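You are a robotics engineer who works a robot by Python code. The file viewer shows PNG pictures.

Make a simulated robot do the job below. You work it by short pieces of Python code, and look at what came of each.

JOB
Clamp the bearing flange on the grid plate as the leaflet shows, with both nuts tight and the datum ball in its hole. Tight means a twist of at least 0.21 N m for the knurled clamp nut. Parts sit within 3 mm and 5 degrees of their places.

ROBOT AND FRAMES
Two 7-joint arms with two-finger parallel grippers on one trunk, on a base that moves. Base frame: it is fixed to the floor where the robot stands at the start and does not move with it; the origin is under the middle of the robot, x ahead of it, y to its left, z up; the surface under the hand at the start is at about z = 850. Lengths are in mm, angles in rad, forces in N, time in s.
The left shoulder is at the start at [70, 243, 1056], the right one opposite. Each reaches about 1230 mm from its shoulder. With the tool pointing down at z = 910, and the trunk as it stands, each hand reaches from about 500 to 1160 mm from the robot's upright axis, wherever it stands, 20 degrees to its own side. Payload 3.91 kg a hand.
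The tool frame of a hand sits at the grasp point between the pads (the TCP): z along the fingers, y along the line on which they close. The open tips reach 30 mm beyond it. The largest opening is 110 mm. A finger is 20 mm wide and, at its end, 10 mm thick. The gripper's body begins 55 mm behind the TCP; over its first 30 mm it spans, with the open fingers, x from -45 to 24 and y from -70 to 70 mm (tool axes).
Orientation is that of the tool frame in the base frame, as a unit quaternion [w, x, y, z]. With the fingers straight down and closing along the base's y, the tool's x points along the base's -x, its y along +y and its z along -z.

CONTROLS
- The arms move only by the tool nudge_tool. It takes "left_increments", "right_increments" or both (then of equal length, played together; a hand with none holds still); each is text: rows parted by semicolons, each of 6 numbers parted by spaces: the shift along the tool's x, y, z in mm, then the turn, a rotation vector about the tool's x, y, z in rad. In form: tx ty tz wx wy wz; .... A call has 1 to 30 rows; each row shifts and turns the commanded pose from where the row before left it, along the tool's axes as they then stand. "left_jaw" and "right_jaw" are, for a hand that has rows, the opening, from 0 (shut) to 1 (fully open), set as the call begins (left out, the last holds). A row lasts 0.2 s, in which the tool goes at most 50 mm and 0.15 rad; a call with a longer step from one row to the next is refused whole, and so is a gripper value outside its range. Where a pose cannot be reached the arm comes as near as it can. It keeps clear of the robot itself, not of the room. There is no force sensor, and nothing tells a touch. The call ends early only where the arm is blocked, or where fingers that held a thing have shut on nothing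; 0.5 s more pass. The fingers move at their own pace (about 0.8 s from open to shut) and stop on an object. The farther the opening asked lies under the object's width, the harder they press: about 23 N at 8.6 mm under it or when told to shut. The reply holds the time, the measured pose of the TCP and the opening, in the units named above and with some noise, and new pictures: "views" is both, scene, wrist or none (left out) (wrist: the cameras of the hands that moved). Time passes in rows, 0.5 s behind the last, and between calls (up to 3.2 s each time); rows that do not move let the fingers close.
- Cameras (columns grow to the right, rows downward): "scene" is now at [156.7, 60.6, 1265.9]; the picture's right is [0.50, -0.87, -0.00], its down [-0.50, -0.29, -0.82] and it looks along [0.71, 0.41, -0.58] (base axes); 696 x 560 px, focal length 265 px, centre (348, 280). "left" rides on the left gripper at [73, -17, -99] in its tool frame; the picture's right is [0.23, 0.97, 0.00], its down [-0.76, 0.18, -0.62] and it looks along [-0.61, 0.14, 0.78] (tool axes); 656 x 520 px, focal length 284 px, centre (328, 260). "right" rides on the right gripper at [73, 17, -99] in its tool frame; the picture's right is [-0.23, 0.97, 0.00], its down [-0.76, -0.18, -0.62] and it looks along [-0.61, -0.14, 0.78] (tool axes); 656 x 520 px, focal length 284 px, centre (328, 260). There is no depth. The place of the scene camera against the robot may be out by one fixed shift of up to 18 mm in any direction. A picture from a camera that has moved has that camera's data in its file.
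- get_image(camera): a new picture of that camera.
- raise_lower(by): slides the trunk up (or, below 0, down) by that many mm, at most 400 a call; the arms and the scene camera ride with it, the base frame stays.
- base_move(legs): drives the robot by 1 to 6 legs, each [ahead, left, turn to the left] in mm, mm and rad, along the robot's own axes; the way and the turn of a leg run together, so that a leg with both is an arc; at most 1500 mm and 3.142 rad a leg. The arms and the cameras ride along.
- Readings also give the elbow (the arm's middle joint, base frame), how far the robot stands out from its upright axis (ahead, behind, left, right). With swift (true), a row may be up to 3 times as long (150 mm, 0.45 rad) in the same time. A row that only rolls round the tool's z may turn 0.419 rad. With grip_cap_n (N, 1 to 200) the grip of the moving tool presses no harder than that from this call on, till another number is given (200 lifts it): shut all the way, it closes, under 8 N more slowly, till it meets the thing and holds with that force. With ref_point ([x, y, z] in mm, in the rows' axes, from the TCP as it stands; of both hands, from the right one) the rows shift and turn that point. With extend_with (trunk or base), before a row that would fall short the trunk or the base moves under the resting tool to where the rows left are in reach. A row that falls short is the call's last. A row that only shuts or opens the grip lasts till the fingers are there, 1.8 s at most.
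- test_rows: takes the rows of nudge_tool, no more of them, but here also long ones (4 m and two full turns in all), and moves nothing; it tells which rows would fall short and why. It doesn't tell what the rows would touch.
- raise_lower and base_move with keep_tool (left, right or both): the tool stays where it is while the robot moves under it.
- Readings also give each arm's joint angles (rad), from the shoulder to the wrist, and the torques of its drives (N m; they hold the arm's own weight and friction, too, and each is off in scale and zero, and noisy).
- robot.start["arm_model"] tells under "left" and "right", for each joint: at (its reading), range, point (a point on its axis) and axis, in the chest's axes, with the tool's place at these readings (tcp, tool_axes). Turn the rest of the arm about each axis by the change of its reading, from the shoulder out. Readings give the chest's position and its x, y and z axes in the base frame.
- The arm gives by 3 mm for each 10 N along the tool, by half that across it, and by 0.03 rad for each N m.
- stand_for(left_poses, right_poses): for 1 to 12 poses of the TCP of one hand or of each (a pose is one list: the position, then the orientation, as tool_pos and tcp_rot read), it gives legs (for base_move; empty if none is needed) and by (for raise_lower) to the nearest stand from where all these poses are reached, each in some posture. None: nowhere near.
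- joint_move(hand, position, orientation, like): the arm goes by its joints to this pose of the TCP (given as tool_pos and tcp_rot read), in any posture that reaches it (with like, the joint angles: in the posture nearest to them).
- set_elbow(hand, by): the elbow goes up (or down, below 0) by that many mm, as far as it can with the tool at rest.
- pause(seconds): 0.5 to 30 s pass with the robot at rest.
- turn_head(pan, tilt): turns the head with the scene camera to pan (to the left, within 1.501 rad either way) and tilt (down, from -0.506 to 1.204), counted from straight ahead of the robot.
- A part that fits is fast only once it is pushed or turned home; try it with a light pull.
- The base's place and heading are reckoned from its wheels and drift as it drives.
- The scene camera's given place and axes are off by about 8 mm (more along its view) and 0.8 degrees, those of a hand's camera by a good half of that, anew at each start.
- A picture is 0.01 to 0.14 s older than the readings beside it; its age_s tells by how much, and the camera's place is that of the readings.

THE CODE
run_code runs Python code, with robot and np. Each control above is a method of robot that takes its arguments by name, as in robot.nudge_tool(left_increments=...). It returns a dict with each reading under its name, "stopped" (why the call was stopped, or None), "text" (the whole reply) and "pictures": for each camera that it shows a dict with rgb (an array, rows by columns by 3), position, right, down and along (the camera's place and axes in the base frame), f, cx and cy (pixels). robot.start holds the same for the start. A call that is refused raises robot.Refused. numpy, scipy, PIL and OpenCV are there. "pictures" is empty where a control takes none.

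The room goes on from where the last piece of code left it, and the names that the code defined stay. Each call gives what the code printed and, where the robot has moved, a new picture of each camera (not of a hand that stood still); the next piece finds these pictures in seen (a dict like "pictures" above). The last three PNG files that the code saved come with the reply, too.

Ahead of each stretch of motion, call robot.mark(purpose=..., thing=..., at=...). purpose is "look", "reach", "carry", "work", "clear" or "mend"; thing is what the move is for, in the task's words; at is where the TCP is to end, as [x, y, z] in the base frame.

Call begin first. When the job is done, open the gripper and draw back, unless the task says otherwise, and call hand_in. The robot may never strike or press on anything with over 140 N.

Request:
begin()

```text
The code runs in /workdir/runs/start0.
t: 0.0
left_tool_pos: [566.3, 633.7, 1179.0]
left_tcp_rot: [0.0, -0.001, 1.0, 0.0]
left_opening: 110.0
left_joint angles: [0.122, 1.95, 0.185, 1.819, 2.016, -1.758, 0.304]
left_joint torques: [16.94, 42.83, 17.14, -0.72, 0.5, -1.07, 0.65]
left_elbow: [80.8, 742.1, 1266.1]
right_tool_pos: [740.7, 14.8, 1166.3]
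right_tcp_rot: [0.001, 0.0, 1.0, -0.001]
right_opening: 110.0
right_joint angles: [1.709, 0.384, -1.166, 1.627, -1.408, 2.012, -1.838]
right_joint torques: [50.67, -1.79, 21.18, 2.35, 0.51, -0.11, -0.22]
right_elbow: [575.9, -413.9, 1142.9]
trunk travel left (down, up): [-501.0, 439.0]
robot x, y, heading: [0.7, -1.8, 0.001]
stands out: [796.0, 270.0, 837.0, 501.0]
chest position: [8.7, 4.6, 1054.8]
chest axes: [[1.0, 0.0, -0.008], [0.0, 1.0, -0.0038], [0.008, 0.0038, 1.0]]
head pan, tilt: [0.524, 0.607]
at 0 s; pictures: scene, right, left
```

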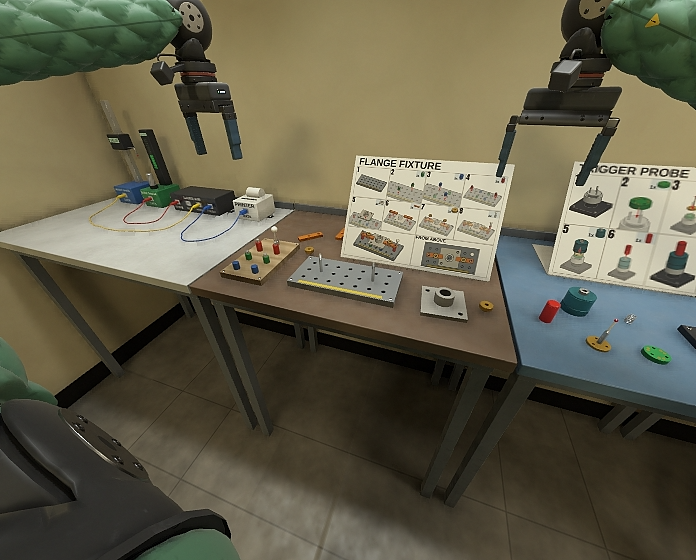

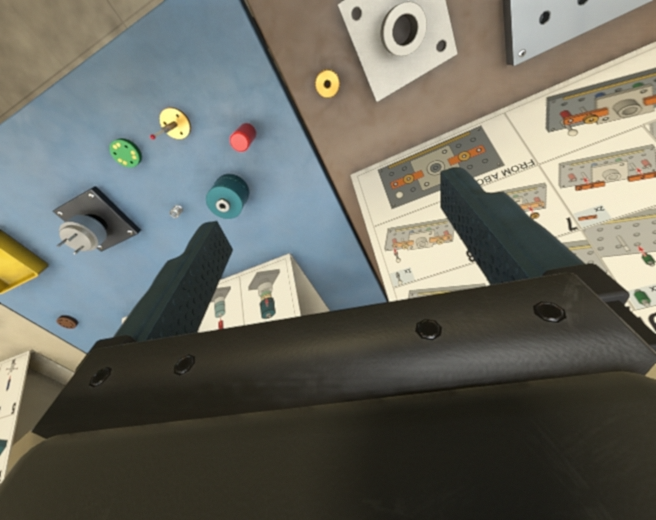

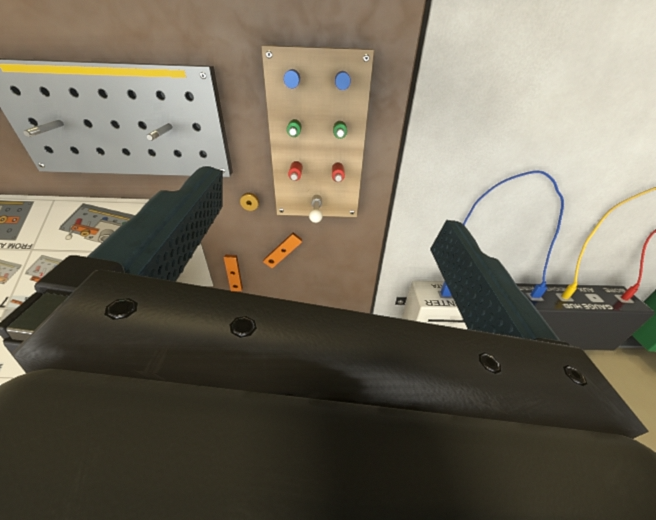

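```python
from PIL import Image
import cv2, os
print(os.getcwd())
S=robot.start
print(S.keys())
P=S['pictures']
for k,p in P.items():
    print(k,{a:(b if a!='rgb' else b.shape) for a,b in p.items()})
print(S['arm_model'])
def crop(p,box,scale,name):
    im=Image.fromarray(p['rgb'] if isinstance(p,dict) else p).crop(box)
    im=im.resize((int(im.width*scale),int(im.height*scale)),Image.BICUBIC); im.save(name)
crop(P['scene'],(335,145,525,290),6,'a.png')
crop(P['scene'],(200,205,520,340),4,'b.png')
crop(P['right'],(340,30,656,310),4,'c.png')
```

```text
/workdir/runs/start0
dict_keys(['stopped', 'text', 't', 'left_tool_pos', 'left_tcp_rot', 'left_opening', 'left_joint angles', 'left_joint torques', 'left_elbow', 'right_tool_pos', 'right_tcp_rot', 'right_opening', 'right_joint angles', 'right_joint torques', 'right_elbow', 'trunk travel left (down, up)', 'robot x, y, heading', 'stands out', 'chest position', 'chest axes', 'head pan, tilt', 'pictures', 'arm_model'])
scene {'position': array([ 156.7,   60.6, 1265.9]), 'right': array([ 5.001e-01, -8.660e-01, -7.000e-04]), 'down': array([-0.5009, -0.2886, -0.816 ]), 'along': array([ 0.7064,  0.4085, -0.5781]), 'f': 265.4, 'cx': 348.0, 'cy': 280.0, 'age_s': 0.046, 'rgb': (560, 696, 3)}
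right {'position': array([ 667.5,   31.7, 1265.8]), 'right': array([ 0.227 ,  0.9738, -0.0013]), 'down': array([ 0.7617, -0.1767,  0.6233]), 'along': array([ 0.6069, -0.1425, -0.782 ]), 'f': 284.5, 'cx': 328.0, 'cy': 260.0, 'age_s': 0.04, 'rgb': (520, 656, 3)}
left {'position': array([ 492.8,  615.5, 1277.4]), 'right': array([-2.260e-01,  9.741e-01, -6.000e-04]), 'down': array([0.7624, 0.1772, 0.6224]), 'along': array([ 0.6064,  0.1403, -0.7827]), 'f': 284.5, 'cx': 328.0, 'cy': 260.0, 'age_s': 0.028, 'rgb': (520, 656, 3)}
{'left': {'at': [0.12287, 1.94988, 0.1857, 1.81933, 2.01603, -1.75737, 0.30334], 'range': [[-1.15192, 2.96706], [-0.40143, 2.56563], [-2.56563, 2.56563], [0.03491, 2.51327], [-2.86234, 2.86234], [-2.00713, 2.00713], [-3.00197, 3.00197]], 'point': [[61.5, 151.9, 1.8], [61.5, 238.5, 2.1], [53.7, 389.0, 62.2], [70.7, 737.5, 213.6], [227.0, 723.1, 261.2], [544.3, 622.8, 328.3], [545.1, 623.2, 273.3]], 'axis': [[0.0, -1.0, -0.0038], [0.9914, -0.0005, 0.1305], [0.0483, -0.9276, -0.3705], [0.3021, 0.3671, -0.8797], [-0.9347, 0.2955, -0.1977], [-0.2992, -0.9541, -0.0114], [-0.0152, -0.0071, 0.9999]], 'slides': [False, False, False, False, False, False, False], 'tcp': [547.2, 624.1, 138.3], 'tool_axes': [[-0.9999, 0.0007, -0.0152], [0.0005, 1.0, 0.0072], [0.0152, 0.0071, -0.9999]]}, 'right': {'at': [1.70955, 0.38467, -1.16518, 1.627, -1.40796, 2.01149, -1.83713], 'range': [[-1.15192, 2.96706], [-0.40143, 2.56563], [-2.56563, 2.56563], [0.03491, 2.51327], [-2.86234, 2.86234], [-2.00713, 2.00713], [-3.00197, 3.00197]], 'point': [[61.6, -159.9, 0.6], [61.6, -246.5, 0.3], [210.3, -307.5, 22.0], [568.0, -418.2, 89.3], [639.5, -291.4, 164.8], [718.1, 3.9, 312.7], [719.0, 4.2, 257.7]], 'axis': [[0.0, -1.0, -0.0038], [0.1462, 0.0038, -0.9893], [0.917, -0.3758, 0.1341],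 [-0.2808, -0.3691, 0.886], [0.2316, 0.8698, 0.4357], [-0.9646, 0.2633, -0.013], [0.0152, 0.0063, -0.9999]], 'slides': [False, False, False, False, False, False, False], 'tcp': [721.0, 5.1, 122.7], 'tool_axes': [[-0.9999, 0.0001, -0.0152], [0.0, 1.0, 0.0063], [0.0152, 0.0063, -0.9999]]}}
at 0 s; pictures: a.png, b.png, c.png
```

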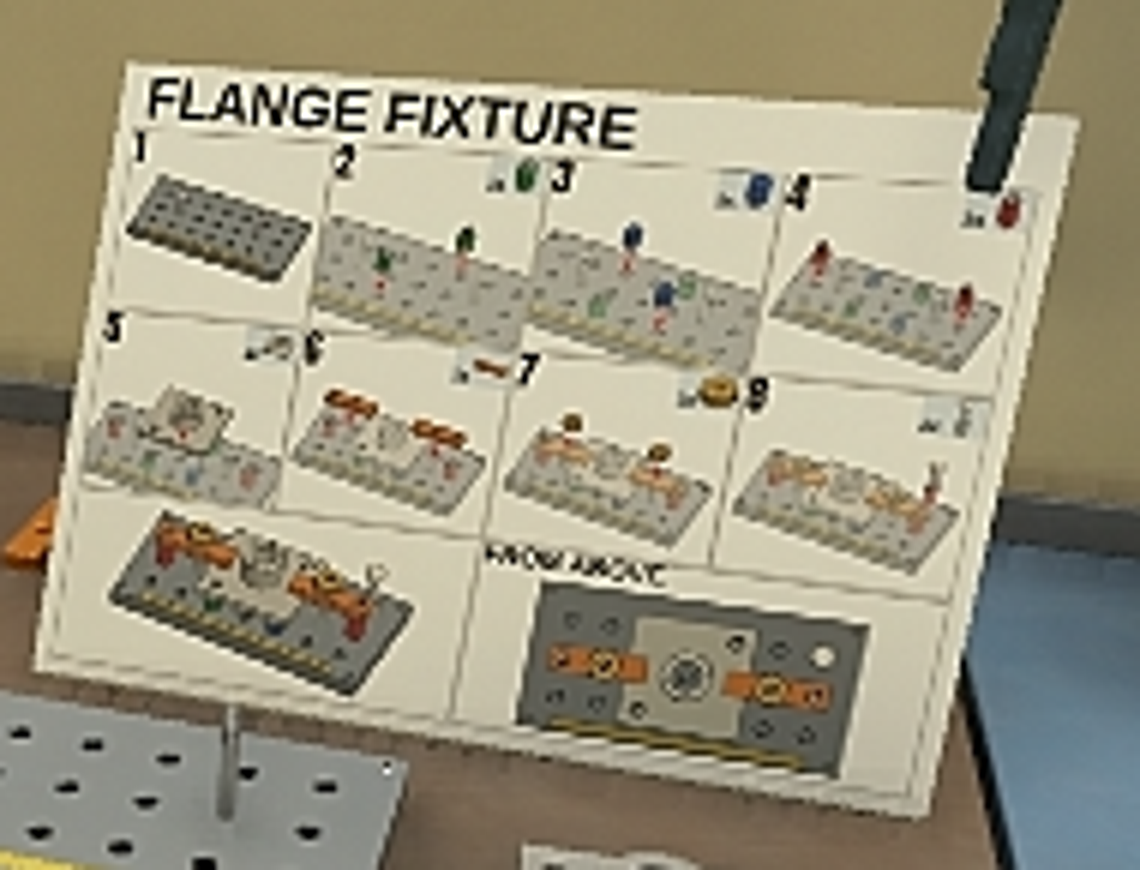

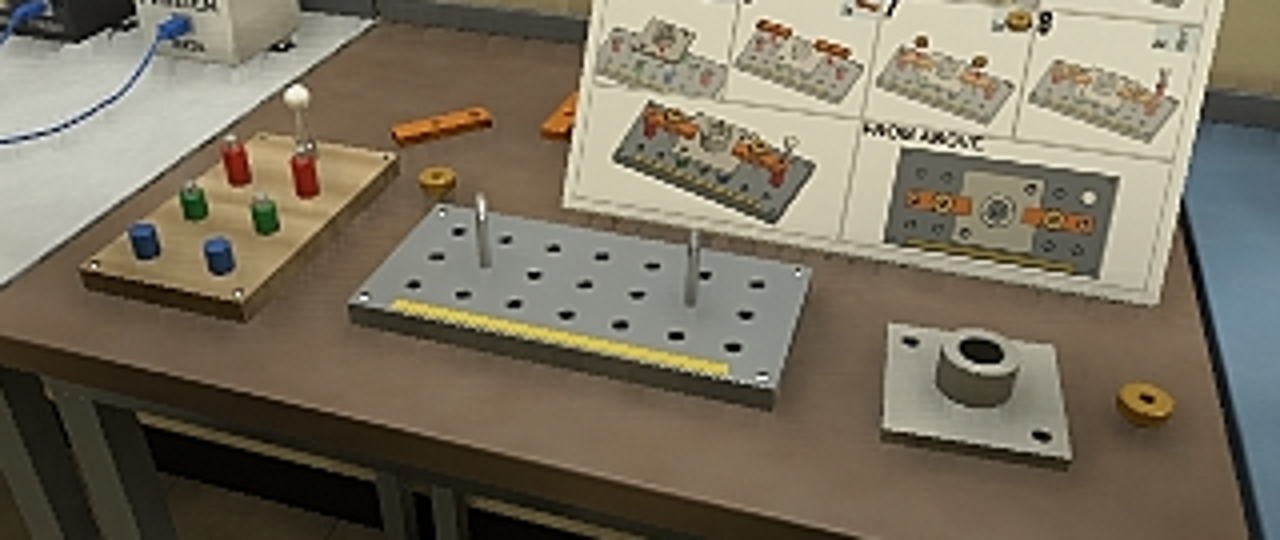

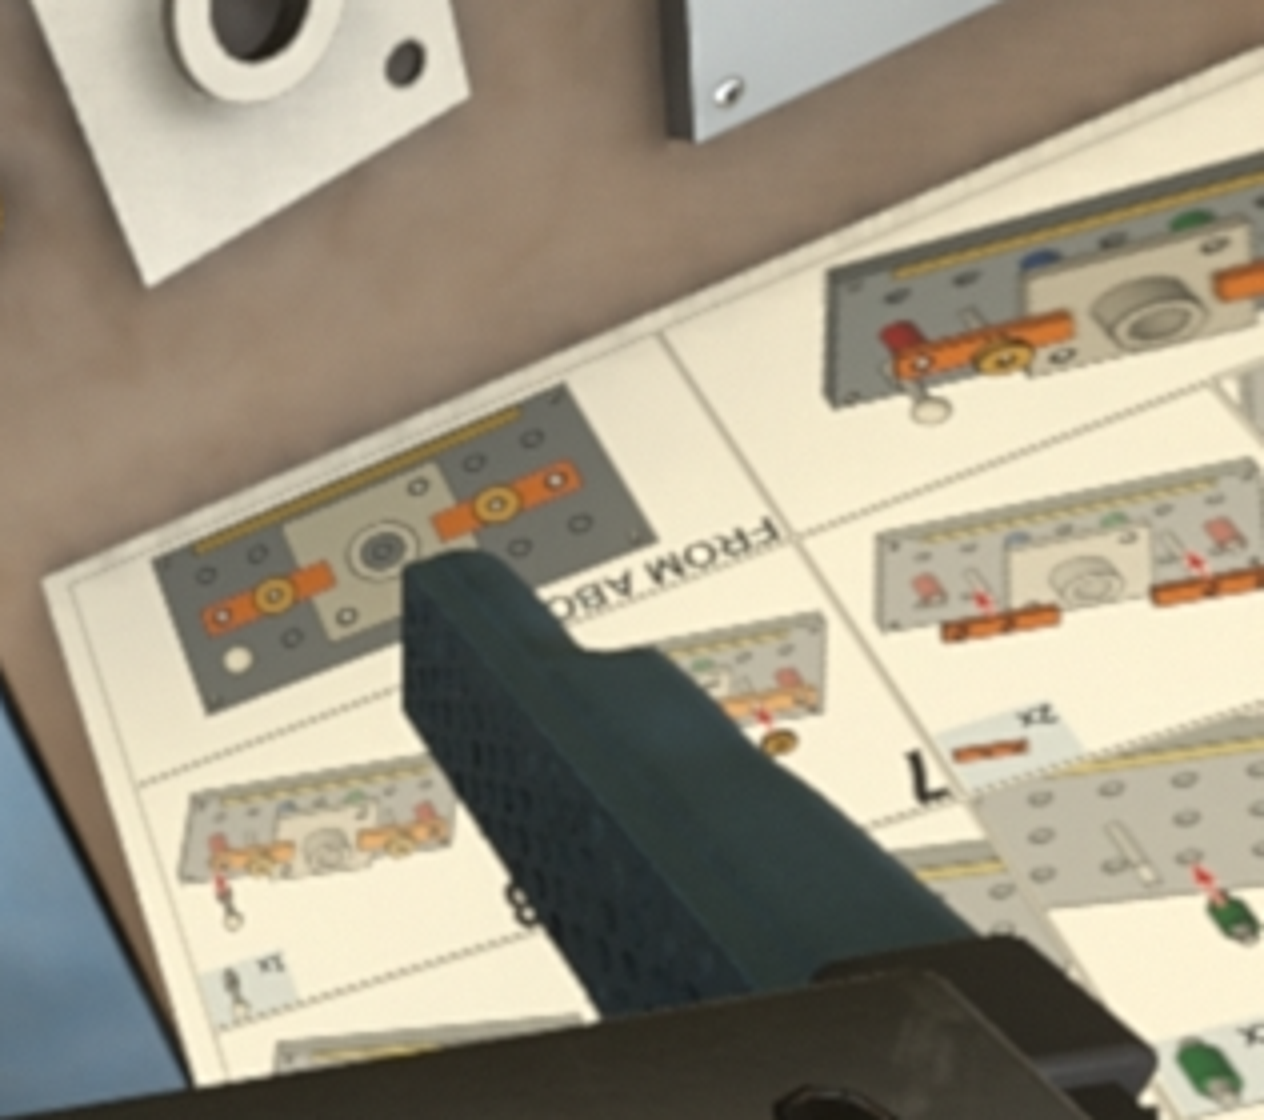

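```python
def avg(cam,n=6):
    ims=[];p=None
    for i in range(n):
        r=robot.get_image(camera=cam); p=r['pictures'][cam]; ims.append(p['rgb'].astype(np.float32))
    q=dict(p); q['rgb']=np.clip(np.mean(ims,0)+0.5,0,255).astype(np.uint8); q['r']=r
    return q
A0={c:avg(c,8) for c in ['scene','left','right']}
print(A0['scene']['r']['text'])
for c in A0: print(c,{a:b for a,b in A0[c].items() if a not in('rgb','r')})
crop(A0['scene'],(335,145,525,290),7,'a.png')
crop(A0['left'],(0,30,400,310),3.5,'b.png')
crop(A0['right'],(290,0,656,200),3.5,'c.png')
```

```text
taken
scene {'position': array([ 156.7,   60.6, 1265.9]), 'right': array([ 5.001e-01, -8.660e-01, -7.000e-04]), 'down': array([-0.5009, -0.2886, -0.816 ]), 'along': array([ 0.7064,  0.4085, -0.5781]), 'f': 265.4, 'cx': 348.0, 'cy': 280.0, 'age_s': 0.046}
left {'position': array([ 492.8,  615.5, 1277.4]), 'right': array([-2.260e-01,  9.741e-01, -6.000e-04]), 'down': array([0.7624, 0.1772, 0.6224]), 'along': array([ 0.6064,  0.1403, -0.7827]), 'f': 284.5, 'cx': 328.0, 'cy': 260.0, 'age_s': 0.028}
right {'position': array([ 667.5,   31.7, 1265.8]), 'right': array([ 0.227 ,  0.9738, -0.0013]), 'down': array([ 0.7617, -0.1767,  0.6233]), 'along': array([ 0.6069, -0.1425, -0.782 ]), 'f': 284.5, 'cx': 328.0, 'cy': 260.0, 'age_s': 0.04}
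at 0 s; pictures: a.png, b.png, c.png
```

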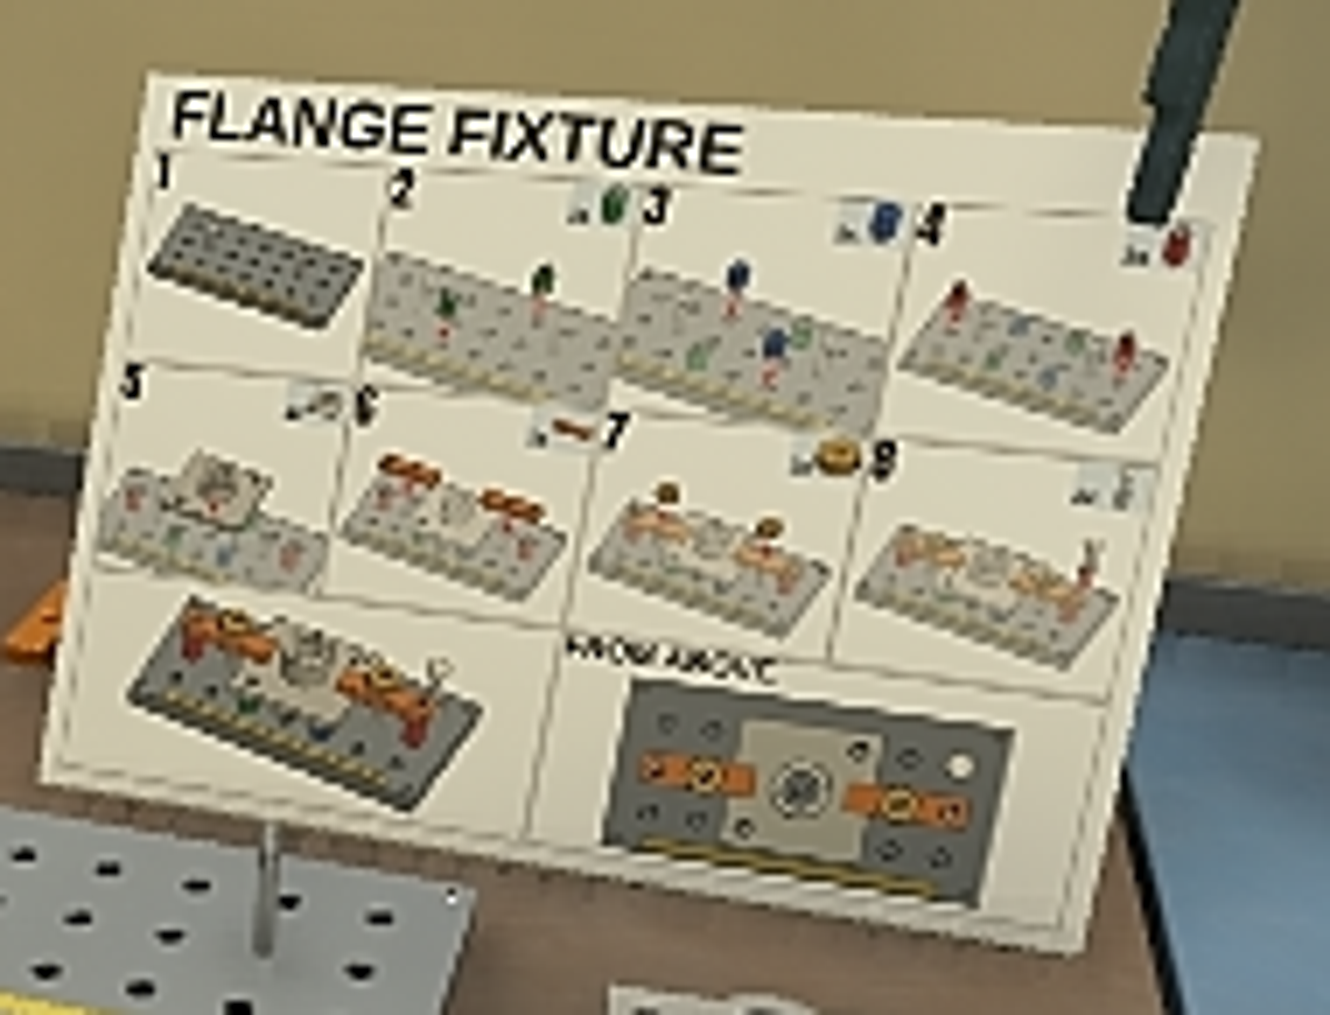

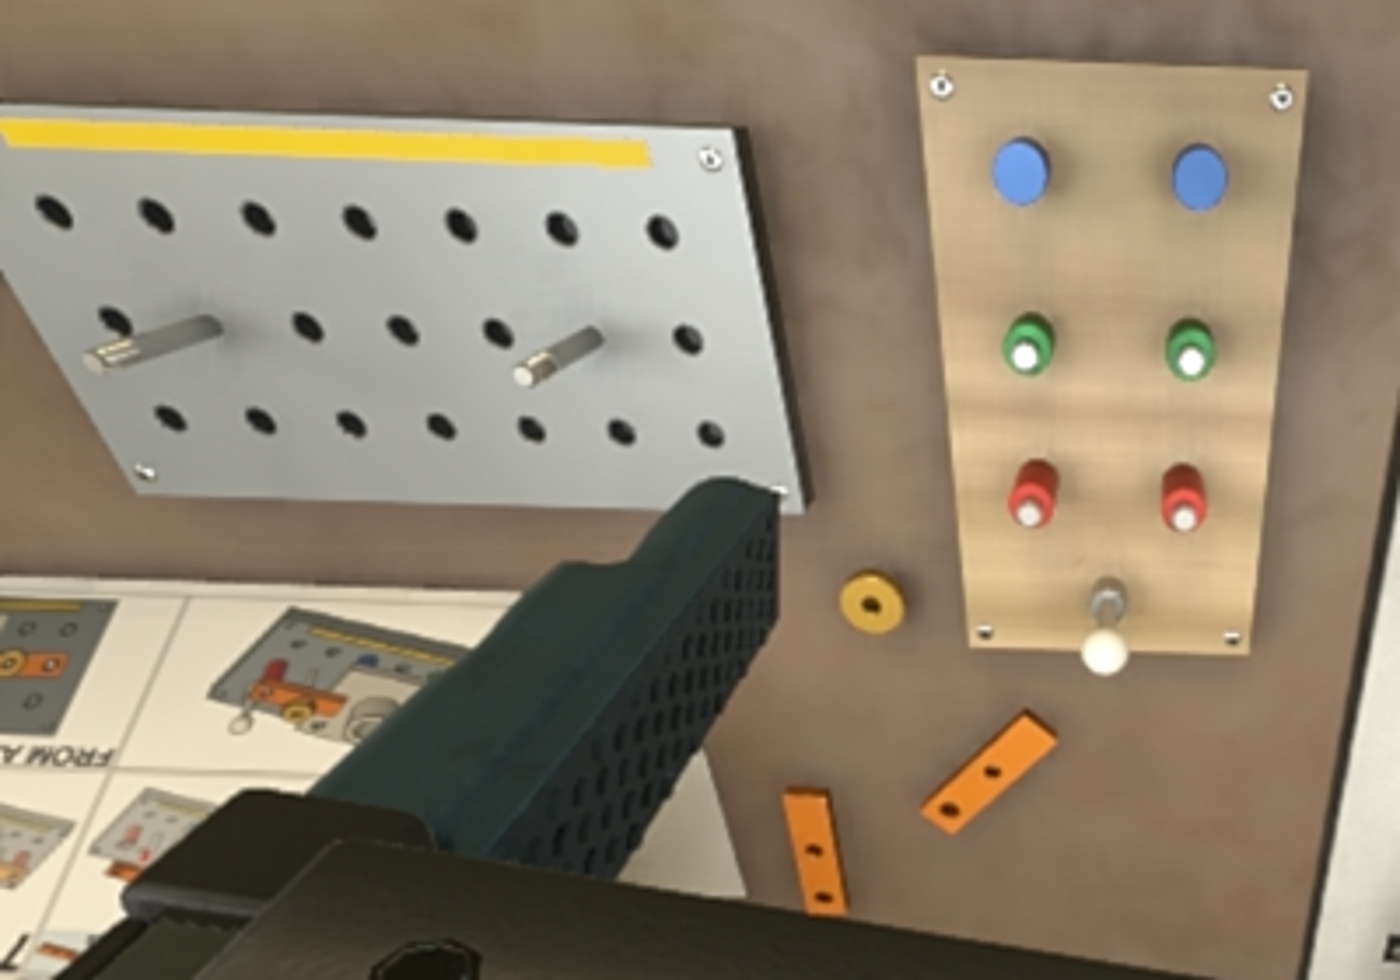

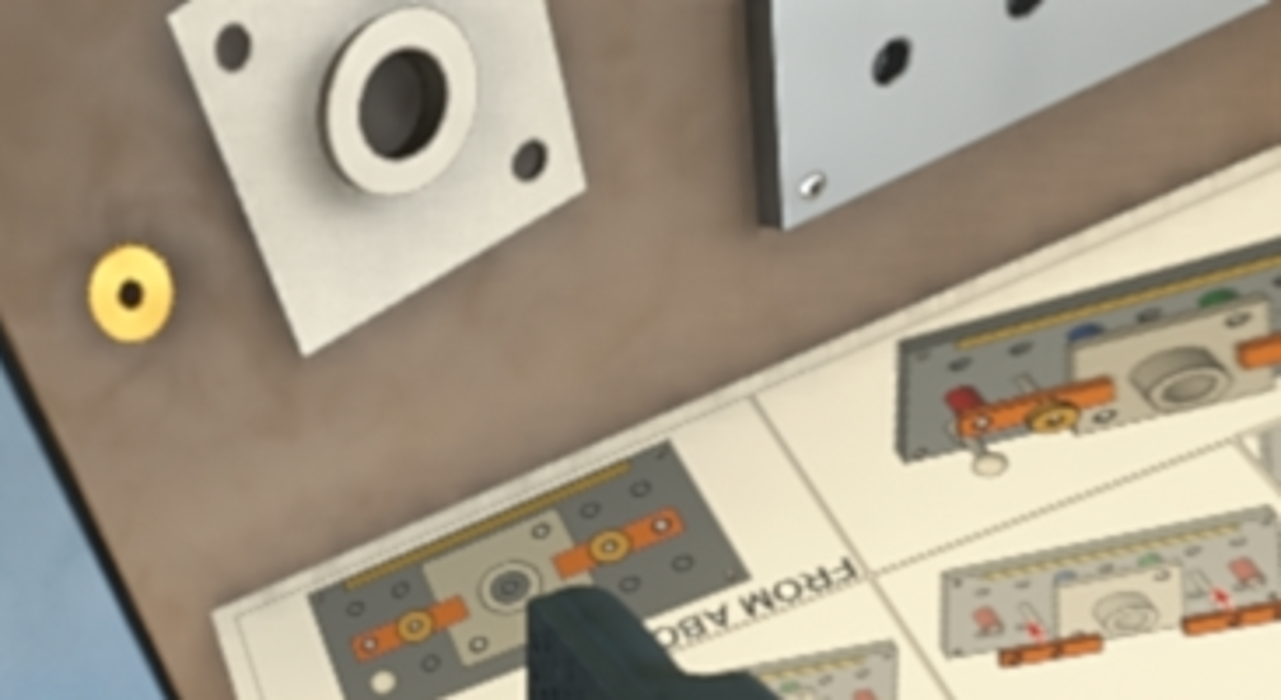

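```python
print(np.abs(A0['scene']['rgb'].astype(int)-P['scene']['rgb']).mean())
from scipy.spatial.transform import Rotation as Rot
from scipy.optimize import least_squares
def ray(p,u,v):
    d=p['along']+p['right']*(u-p['cx'])/p['f']+p['down']*(v-p['cy'])/p['f']
    return d/np.linalg.norm(d)
def onz(p,u,v,z):
    d=ray(p,u,v); return p['position']+d*(z-p['position'][2])/d[2]
def proj(p,X):
    X=np.asarray(X,float); d=X-p['position']; z=d@p['along']
    return np.stack([p['cx']+p['f']*(d@p['right'])/z,p['cy']+p['f']*(d@p['down'])/z],-1)
def tri(obs):
    A=np.zeros((3,3));b=np.zeros(3)
    for p,u,v in obs:
        d=ray(p,u,v);M=np.eye(3)-np.outer(d,d);A+=M;b+=M@p['position']
    X=np.linalg.solve(A,b)
    return X,[np.round(proj(p,X)-[u,v],2) for p,u,v in obs]
def ortho(p,z,c,ang,W,H,s,name=None):
    # up in picture = direction ang; s px/mm
    ea=np.array([np.cos(ang),np.sin(ang),0]); er=np.array([np.sin(ang),-np.cos(ang),0])
    uu,vv=np.meshgrid((np.arange(int(W*s))+.5)/s-W/2,H/2-(np.arange(int(H*s))+.5)/s)
    X=np.array([c[0],c[1],z])+uu[...,None]*er+vv[...,None]*ea
    q=proj(p,X).astype(np.float32)-0.5
    im=cv2.remap(p['rgb'],q[...,0],q[...,1],cv2.INTER_CUBIC)
    if name: Image.fromarray(im).save(name)
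    return im
L=P['left'];R_=P['right'];Sc=P['scene']
def lp(x,y): return (L,x/3.5,30+y/3.5)
def sp(x,y): return (Sc,200+x/4,205+y/4)
def rp(x,y): return (R_,290+x/3.5,y/3.5)
for n,o in dict(FL=[lp(662,231),sp(414,285)],BL=[lp(711,434),sp(459,231)],FR=[lp(54,212),sp(733,347)],BR=[lp(170,418),sp(757,285),rp(891,60)],BRlr=[lp(170,418),rp(891,60)],
   scr=[lp(145,471),rp(812,186)],cor=[lp(138,492),rp(783,230)],studL=[lp(524,376),sp(481,196)],studR=[lp(94,362),sp(696,232)],ball=[lp(1104,652),sp(297,96)],
   blue1=[lp(1020,173),sp(218,247)],nut=[lp(872,604),sp(437,177)],nut2=[rp(131,294),sp(1147,399)],fh1=[rp(232,46),sp(1042,436)],fh2=[rp(530,160),sp(910,342)],boss=[rp(402,101),sp(983,350)]).items():
    X,e=tri(o);print(n,X.round(1),e)
ortho(L,868,(620,480),0.3,600,500,2,'a.png');ortho(R_,868,(680,180),0.3,600,500,2,'b.png');ortho(Sc,868,(650,350),0.3,900,600,1.5,'c.png');
```

```text
0.6055718048713739
FL [596.4 455.1 865.8] [array([-1.95,  2.64]), array([-1.34,  0.88])]
BL [667.7 469.5 865.2] [array([-1.64,  2.11]), array([-1.08,  0.83])]
FR [638.7 243.3 867.2] [array([-2.11,  2.17]), array([-1.11,  1.08])]
BR [707.8 257.6 867.8] [array([-2.33,  0.95]), array([-1.34,  0.7 ]), array([-1.3,  1.7])]
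BRlr [706.8 259.7 865.8] [array([0.06, 0.1 ]), array([-0.1 , -0.05])]
scr [733.9 241.6 865.9] [array([0.27, 0.64]), array([-0.27, -0.74])]
cor [744.7 234.8 865.4] [array([0.21, 0.49]), array([-0.23, -0.53])]
studL [639.3 426.6 919.9] [array([-2.1 ,  2.61]), array([-1.2 ,  1.01])]
studR [667.  285.  920.8] [array([-2.46,  2.42]), array([-1.1,  1.2])]
ball [700.7 642.6 917.7] [array([-1.5 ,  1.82]), array([-0.95,  0.61])]
blue1 [547.4 580.4 883.5] [array([-2.54,  3.28]), array([-1.7 ,  0.65])]
nut [732.9 537.6 859.8] [array([-1.18,  1.54]), array([-0.8 ,  0.64])]
nut2 [713.2  18.7 870.5] [array([-0.91,  0.23]), array([-0.54, -0.16])]
fh1 [657.9  63.7 865.2] [array([-0.52,  0.18]), array([-0.27, -0.11])]
fh2 [707.1 152.1 864.4] [array([-0.97,  0.23]), array([-0.37, -0.22])]
boss [681.7 107.4 892.6] [array([-0.84,  0.23]), array([-0.35, -0.17])]
at 0 s; pictures: a.png, b.png, c.png
```

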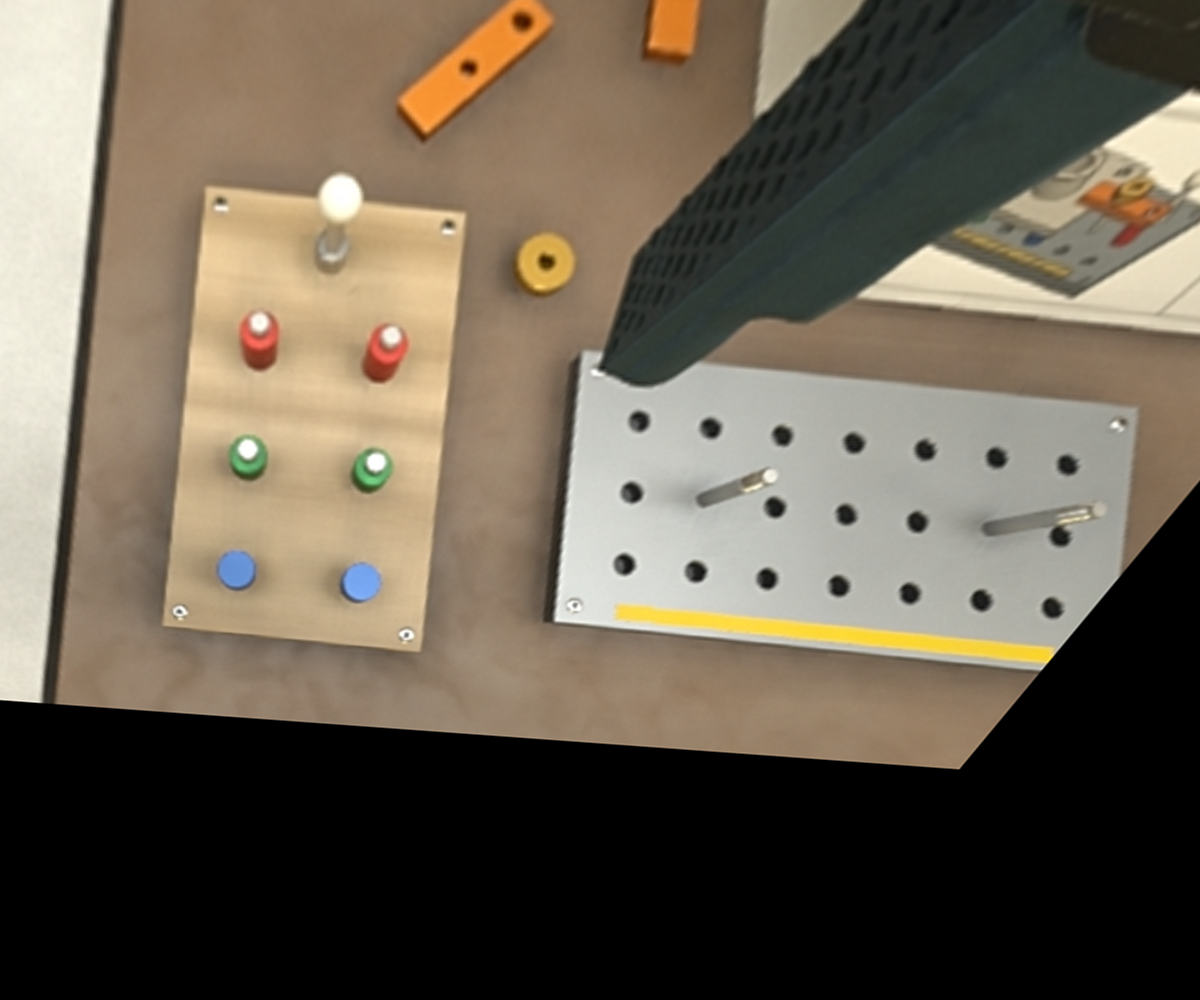

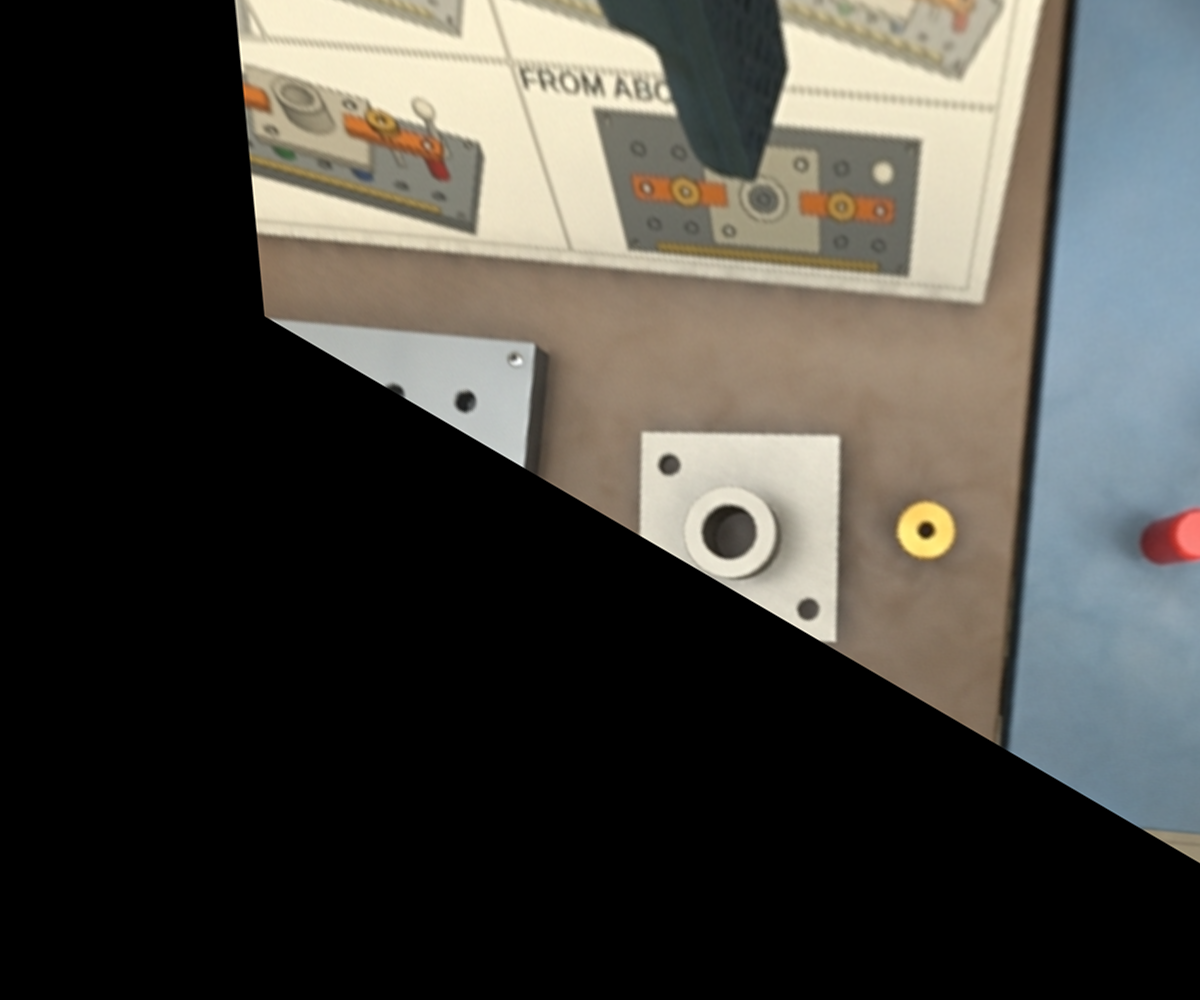

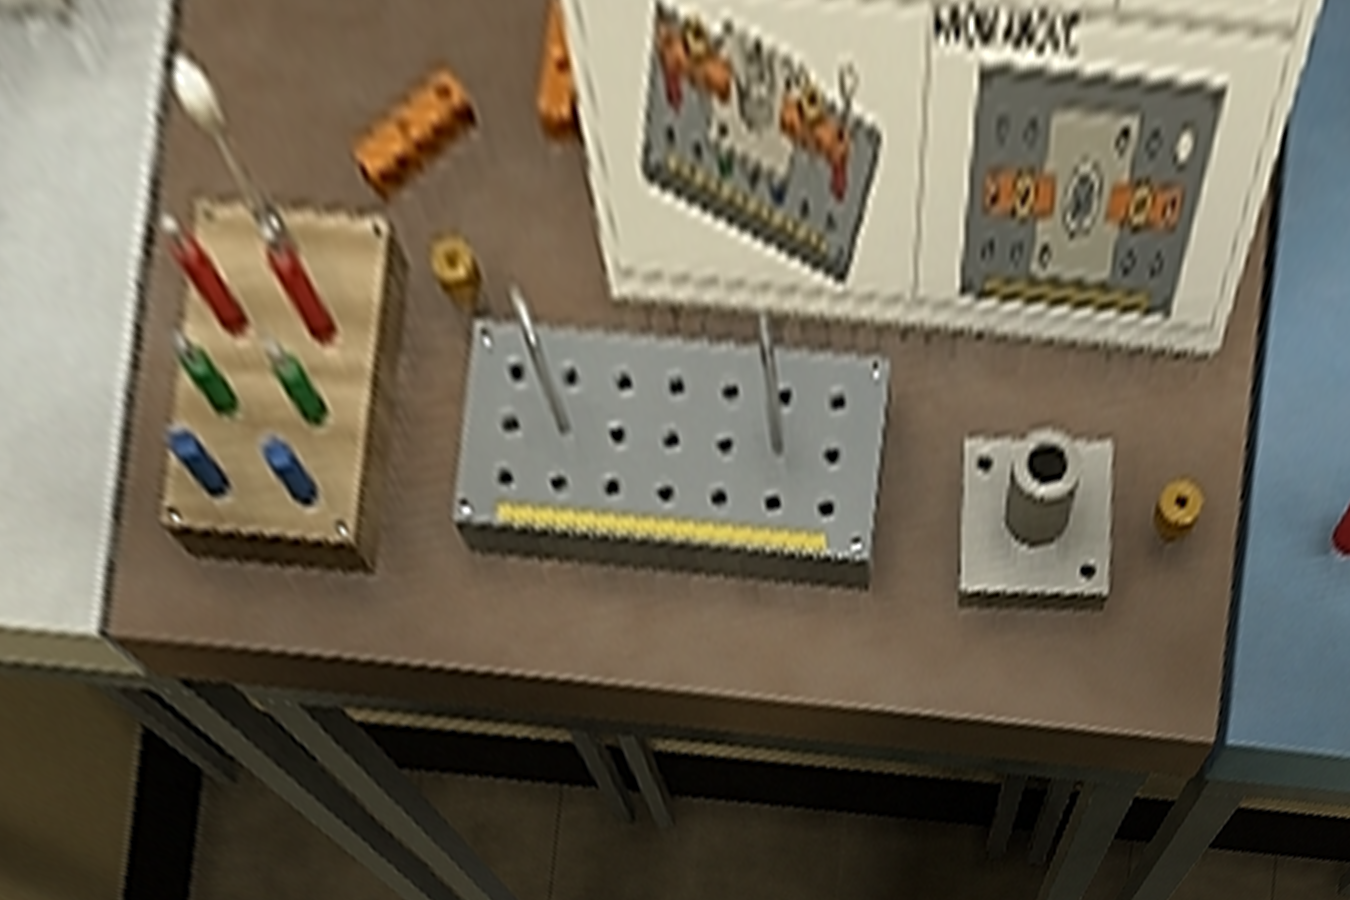

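```python
L=A0['left'];R_=A0['right'];Sc=A0['scene']
def sp7(x,y): return (Sc,335+x/7,145+y/7)
def rp4(x,y): return (R_,340+x/4,30+y/4)
pts={}
for n,o in dict(br=[sp7(1082,953),rp4(43,580)],div=[sp7(524,835),rp4(661,333)],pl_tr=[sp7(1014,730),rp4(206,715)],pl_br=[sp7(978,905),rp4(152,562)],pl_bl=[sp7(603,843),rp4(567,383)],pl_tl=[sp7(632,680),rp4(659,541)],
   cross=[sp7(563,628),rp4(792,540)],ball=[sp7(959,766),rp4(237,660)],nut7=[sp7(768,527),rp4(778,742)],green2=[sp7(541,280),rp4(1232,915)],gi=[sp7(613,206),rp4(1207,1068)]).items():
    X,e=tri(o);pts[n]=X;print(n,X.round(1),e)
M=np.array(list(pts.values()));c=M.mean(0);nrm=np.linalg.svd(M-c)[2][2];print(c,nrm,(M-c)@nrm)
def onplane(p,u,v,c,n):
    d=ray(p,u,v);return p['position']+d*((c-p['position'])@n)/(d@n)
cor=[onplane(*sp7(*q),c,nrm) for q in [(148,72),(1260,138),(1082,953),(38,778)]]
print(np.round(cor))
W,H=1500,1050
def rect(p,cor,name):
    q=proj(p,np.array(cor)).astype(np.float32)-.5
    Hm=cv2.getPerspectiveTransform(np.float32([[0,0],[W,0],[W,H],[0,H]]),q)
    Image.fromarray(cv2.warpPerspective(p['rgb'],Hm,(W,H),flags=cv2.INTER_LANCZOS4|cv2.WARP_INVERSE_MAP)).save(name)
rect(Sc,cor,'a.png');rect(R_,cor,'b.png')
a=Image.fromarray(Sc['rgb']).crop((130,0,270,180)).resize((700,900),Image.BICUBIC);b=Image.fromarray(Sc['rgb']).crop((480,10,640,190)).resize((800,900),Image.BICUBIC)
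im=Image.new('RGB',(1500,900));im.paste(a,(0,0));im.paste(b,(700,0));im.save('c.png')
```

```text
br [833.9  24.6 860.1] [array([-0.89, -0.27]), array([-1.45,  0.25])]
div [794.6 229.2 870.1] [array([-0.39, -0.31]), array([-1.3 ,  0.11])]
pl_tr [863.5  70.3 928.4] [array([-0.63, -0.25]), array([-1.26,  0.11])]
pl_br [832.   63.6 870. ] [array([-0.84, -0.33]), array([-1.55,  0.21])]
pl_bl [802.5 200.2 871.7] [array([-0.68, -0.51]), array([-2.03,  0.14])]
pl_tl [835.8 207.6 927.3] [array([-0.58, -0.49]), array([-2.02, -0.03])]
cross [837.1 237.8 941.6] [array([-0.38, -0.36]), array([-1.57, -0.05])]
ball [853.8  84.3 913.7] [array([-0.52, -0.22]), array([-1.07,  0.1 ])]
nut7 [ 849.8  184.3 1005.2] [array([-4.65, -5.64]), array([-21.5 ,  -4.64])]
green2 [ 894.1  282.6 1057.3] [array([-0.24, -0.42]), array([-1.98, -0.54])]
gi [ 913.1  264.  1083.9] [array([-0.3 , -0.61]), array([-2.73, -1.01])]
[846.37796946 168.04772898 939.03632945] [-0.86405719 -0.1756263   0.47176326] [-1.20726958  1.49686965 -2.63153579 -1.77010961  0.49386096 -3.37657533
 -3.01324274 -3.63361423 25.3764674  -5.56640465 -6.16844608]
[[ 886.  455. 1118.]
 [ 968.   53. 1119.]
 [ 833.   23.  861.]
 [ 750.  430.  860.]]
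at 0 s; pictures: a.png, b.png, c.png
```

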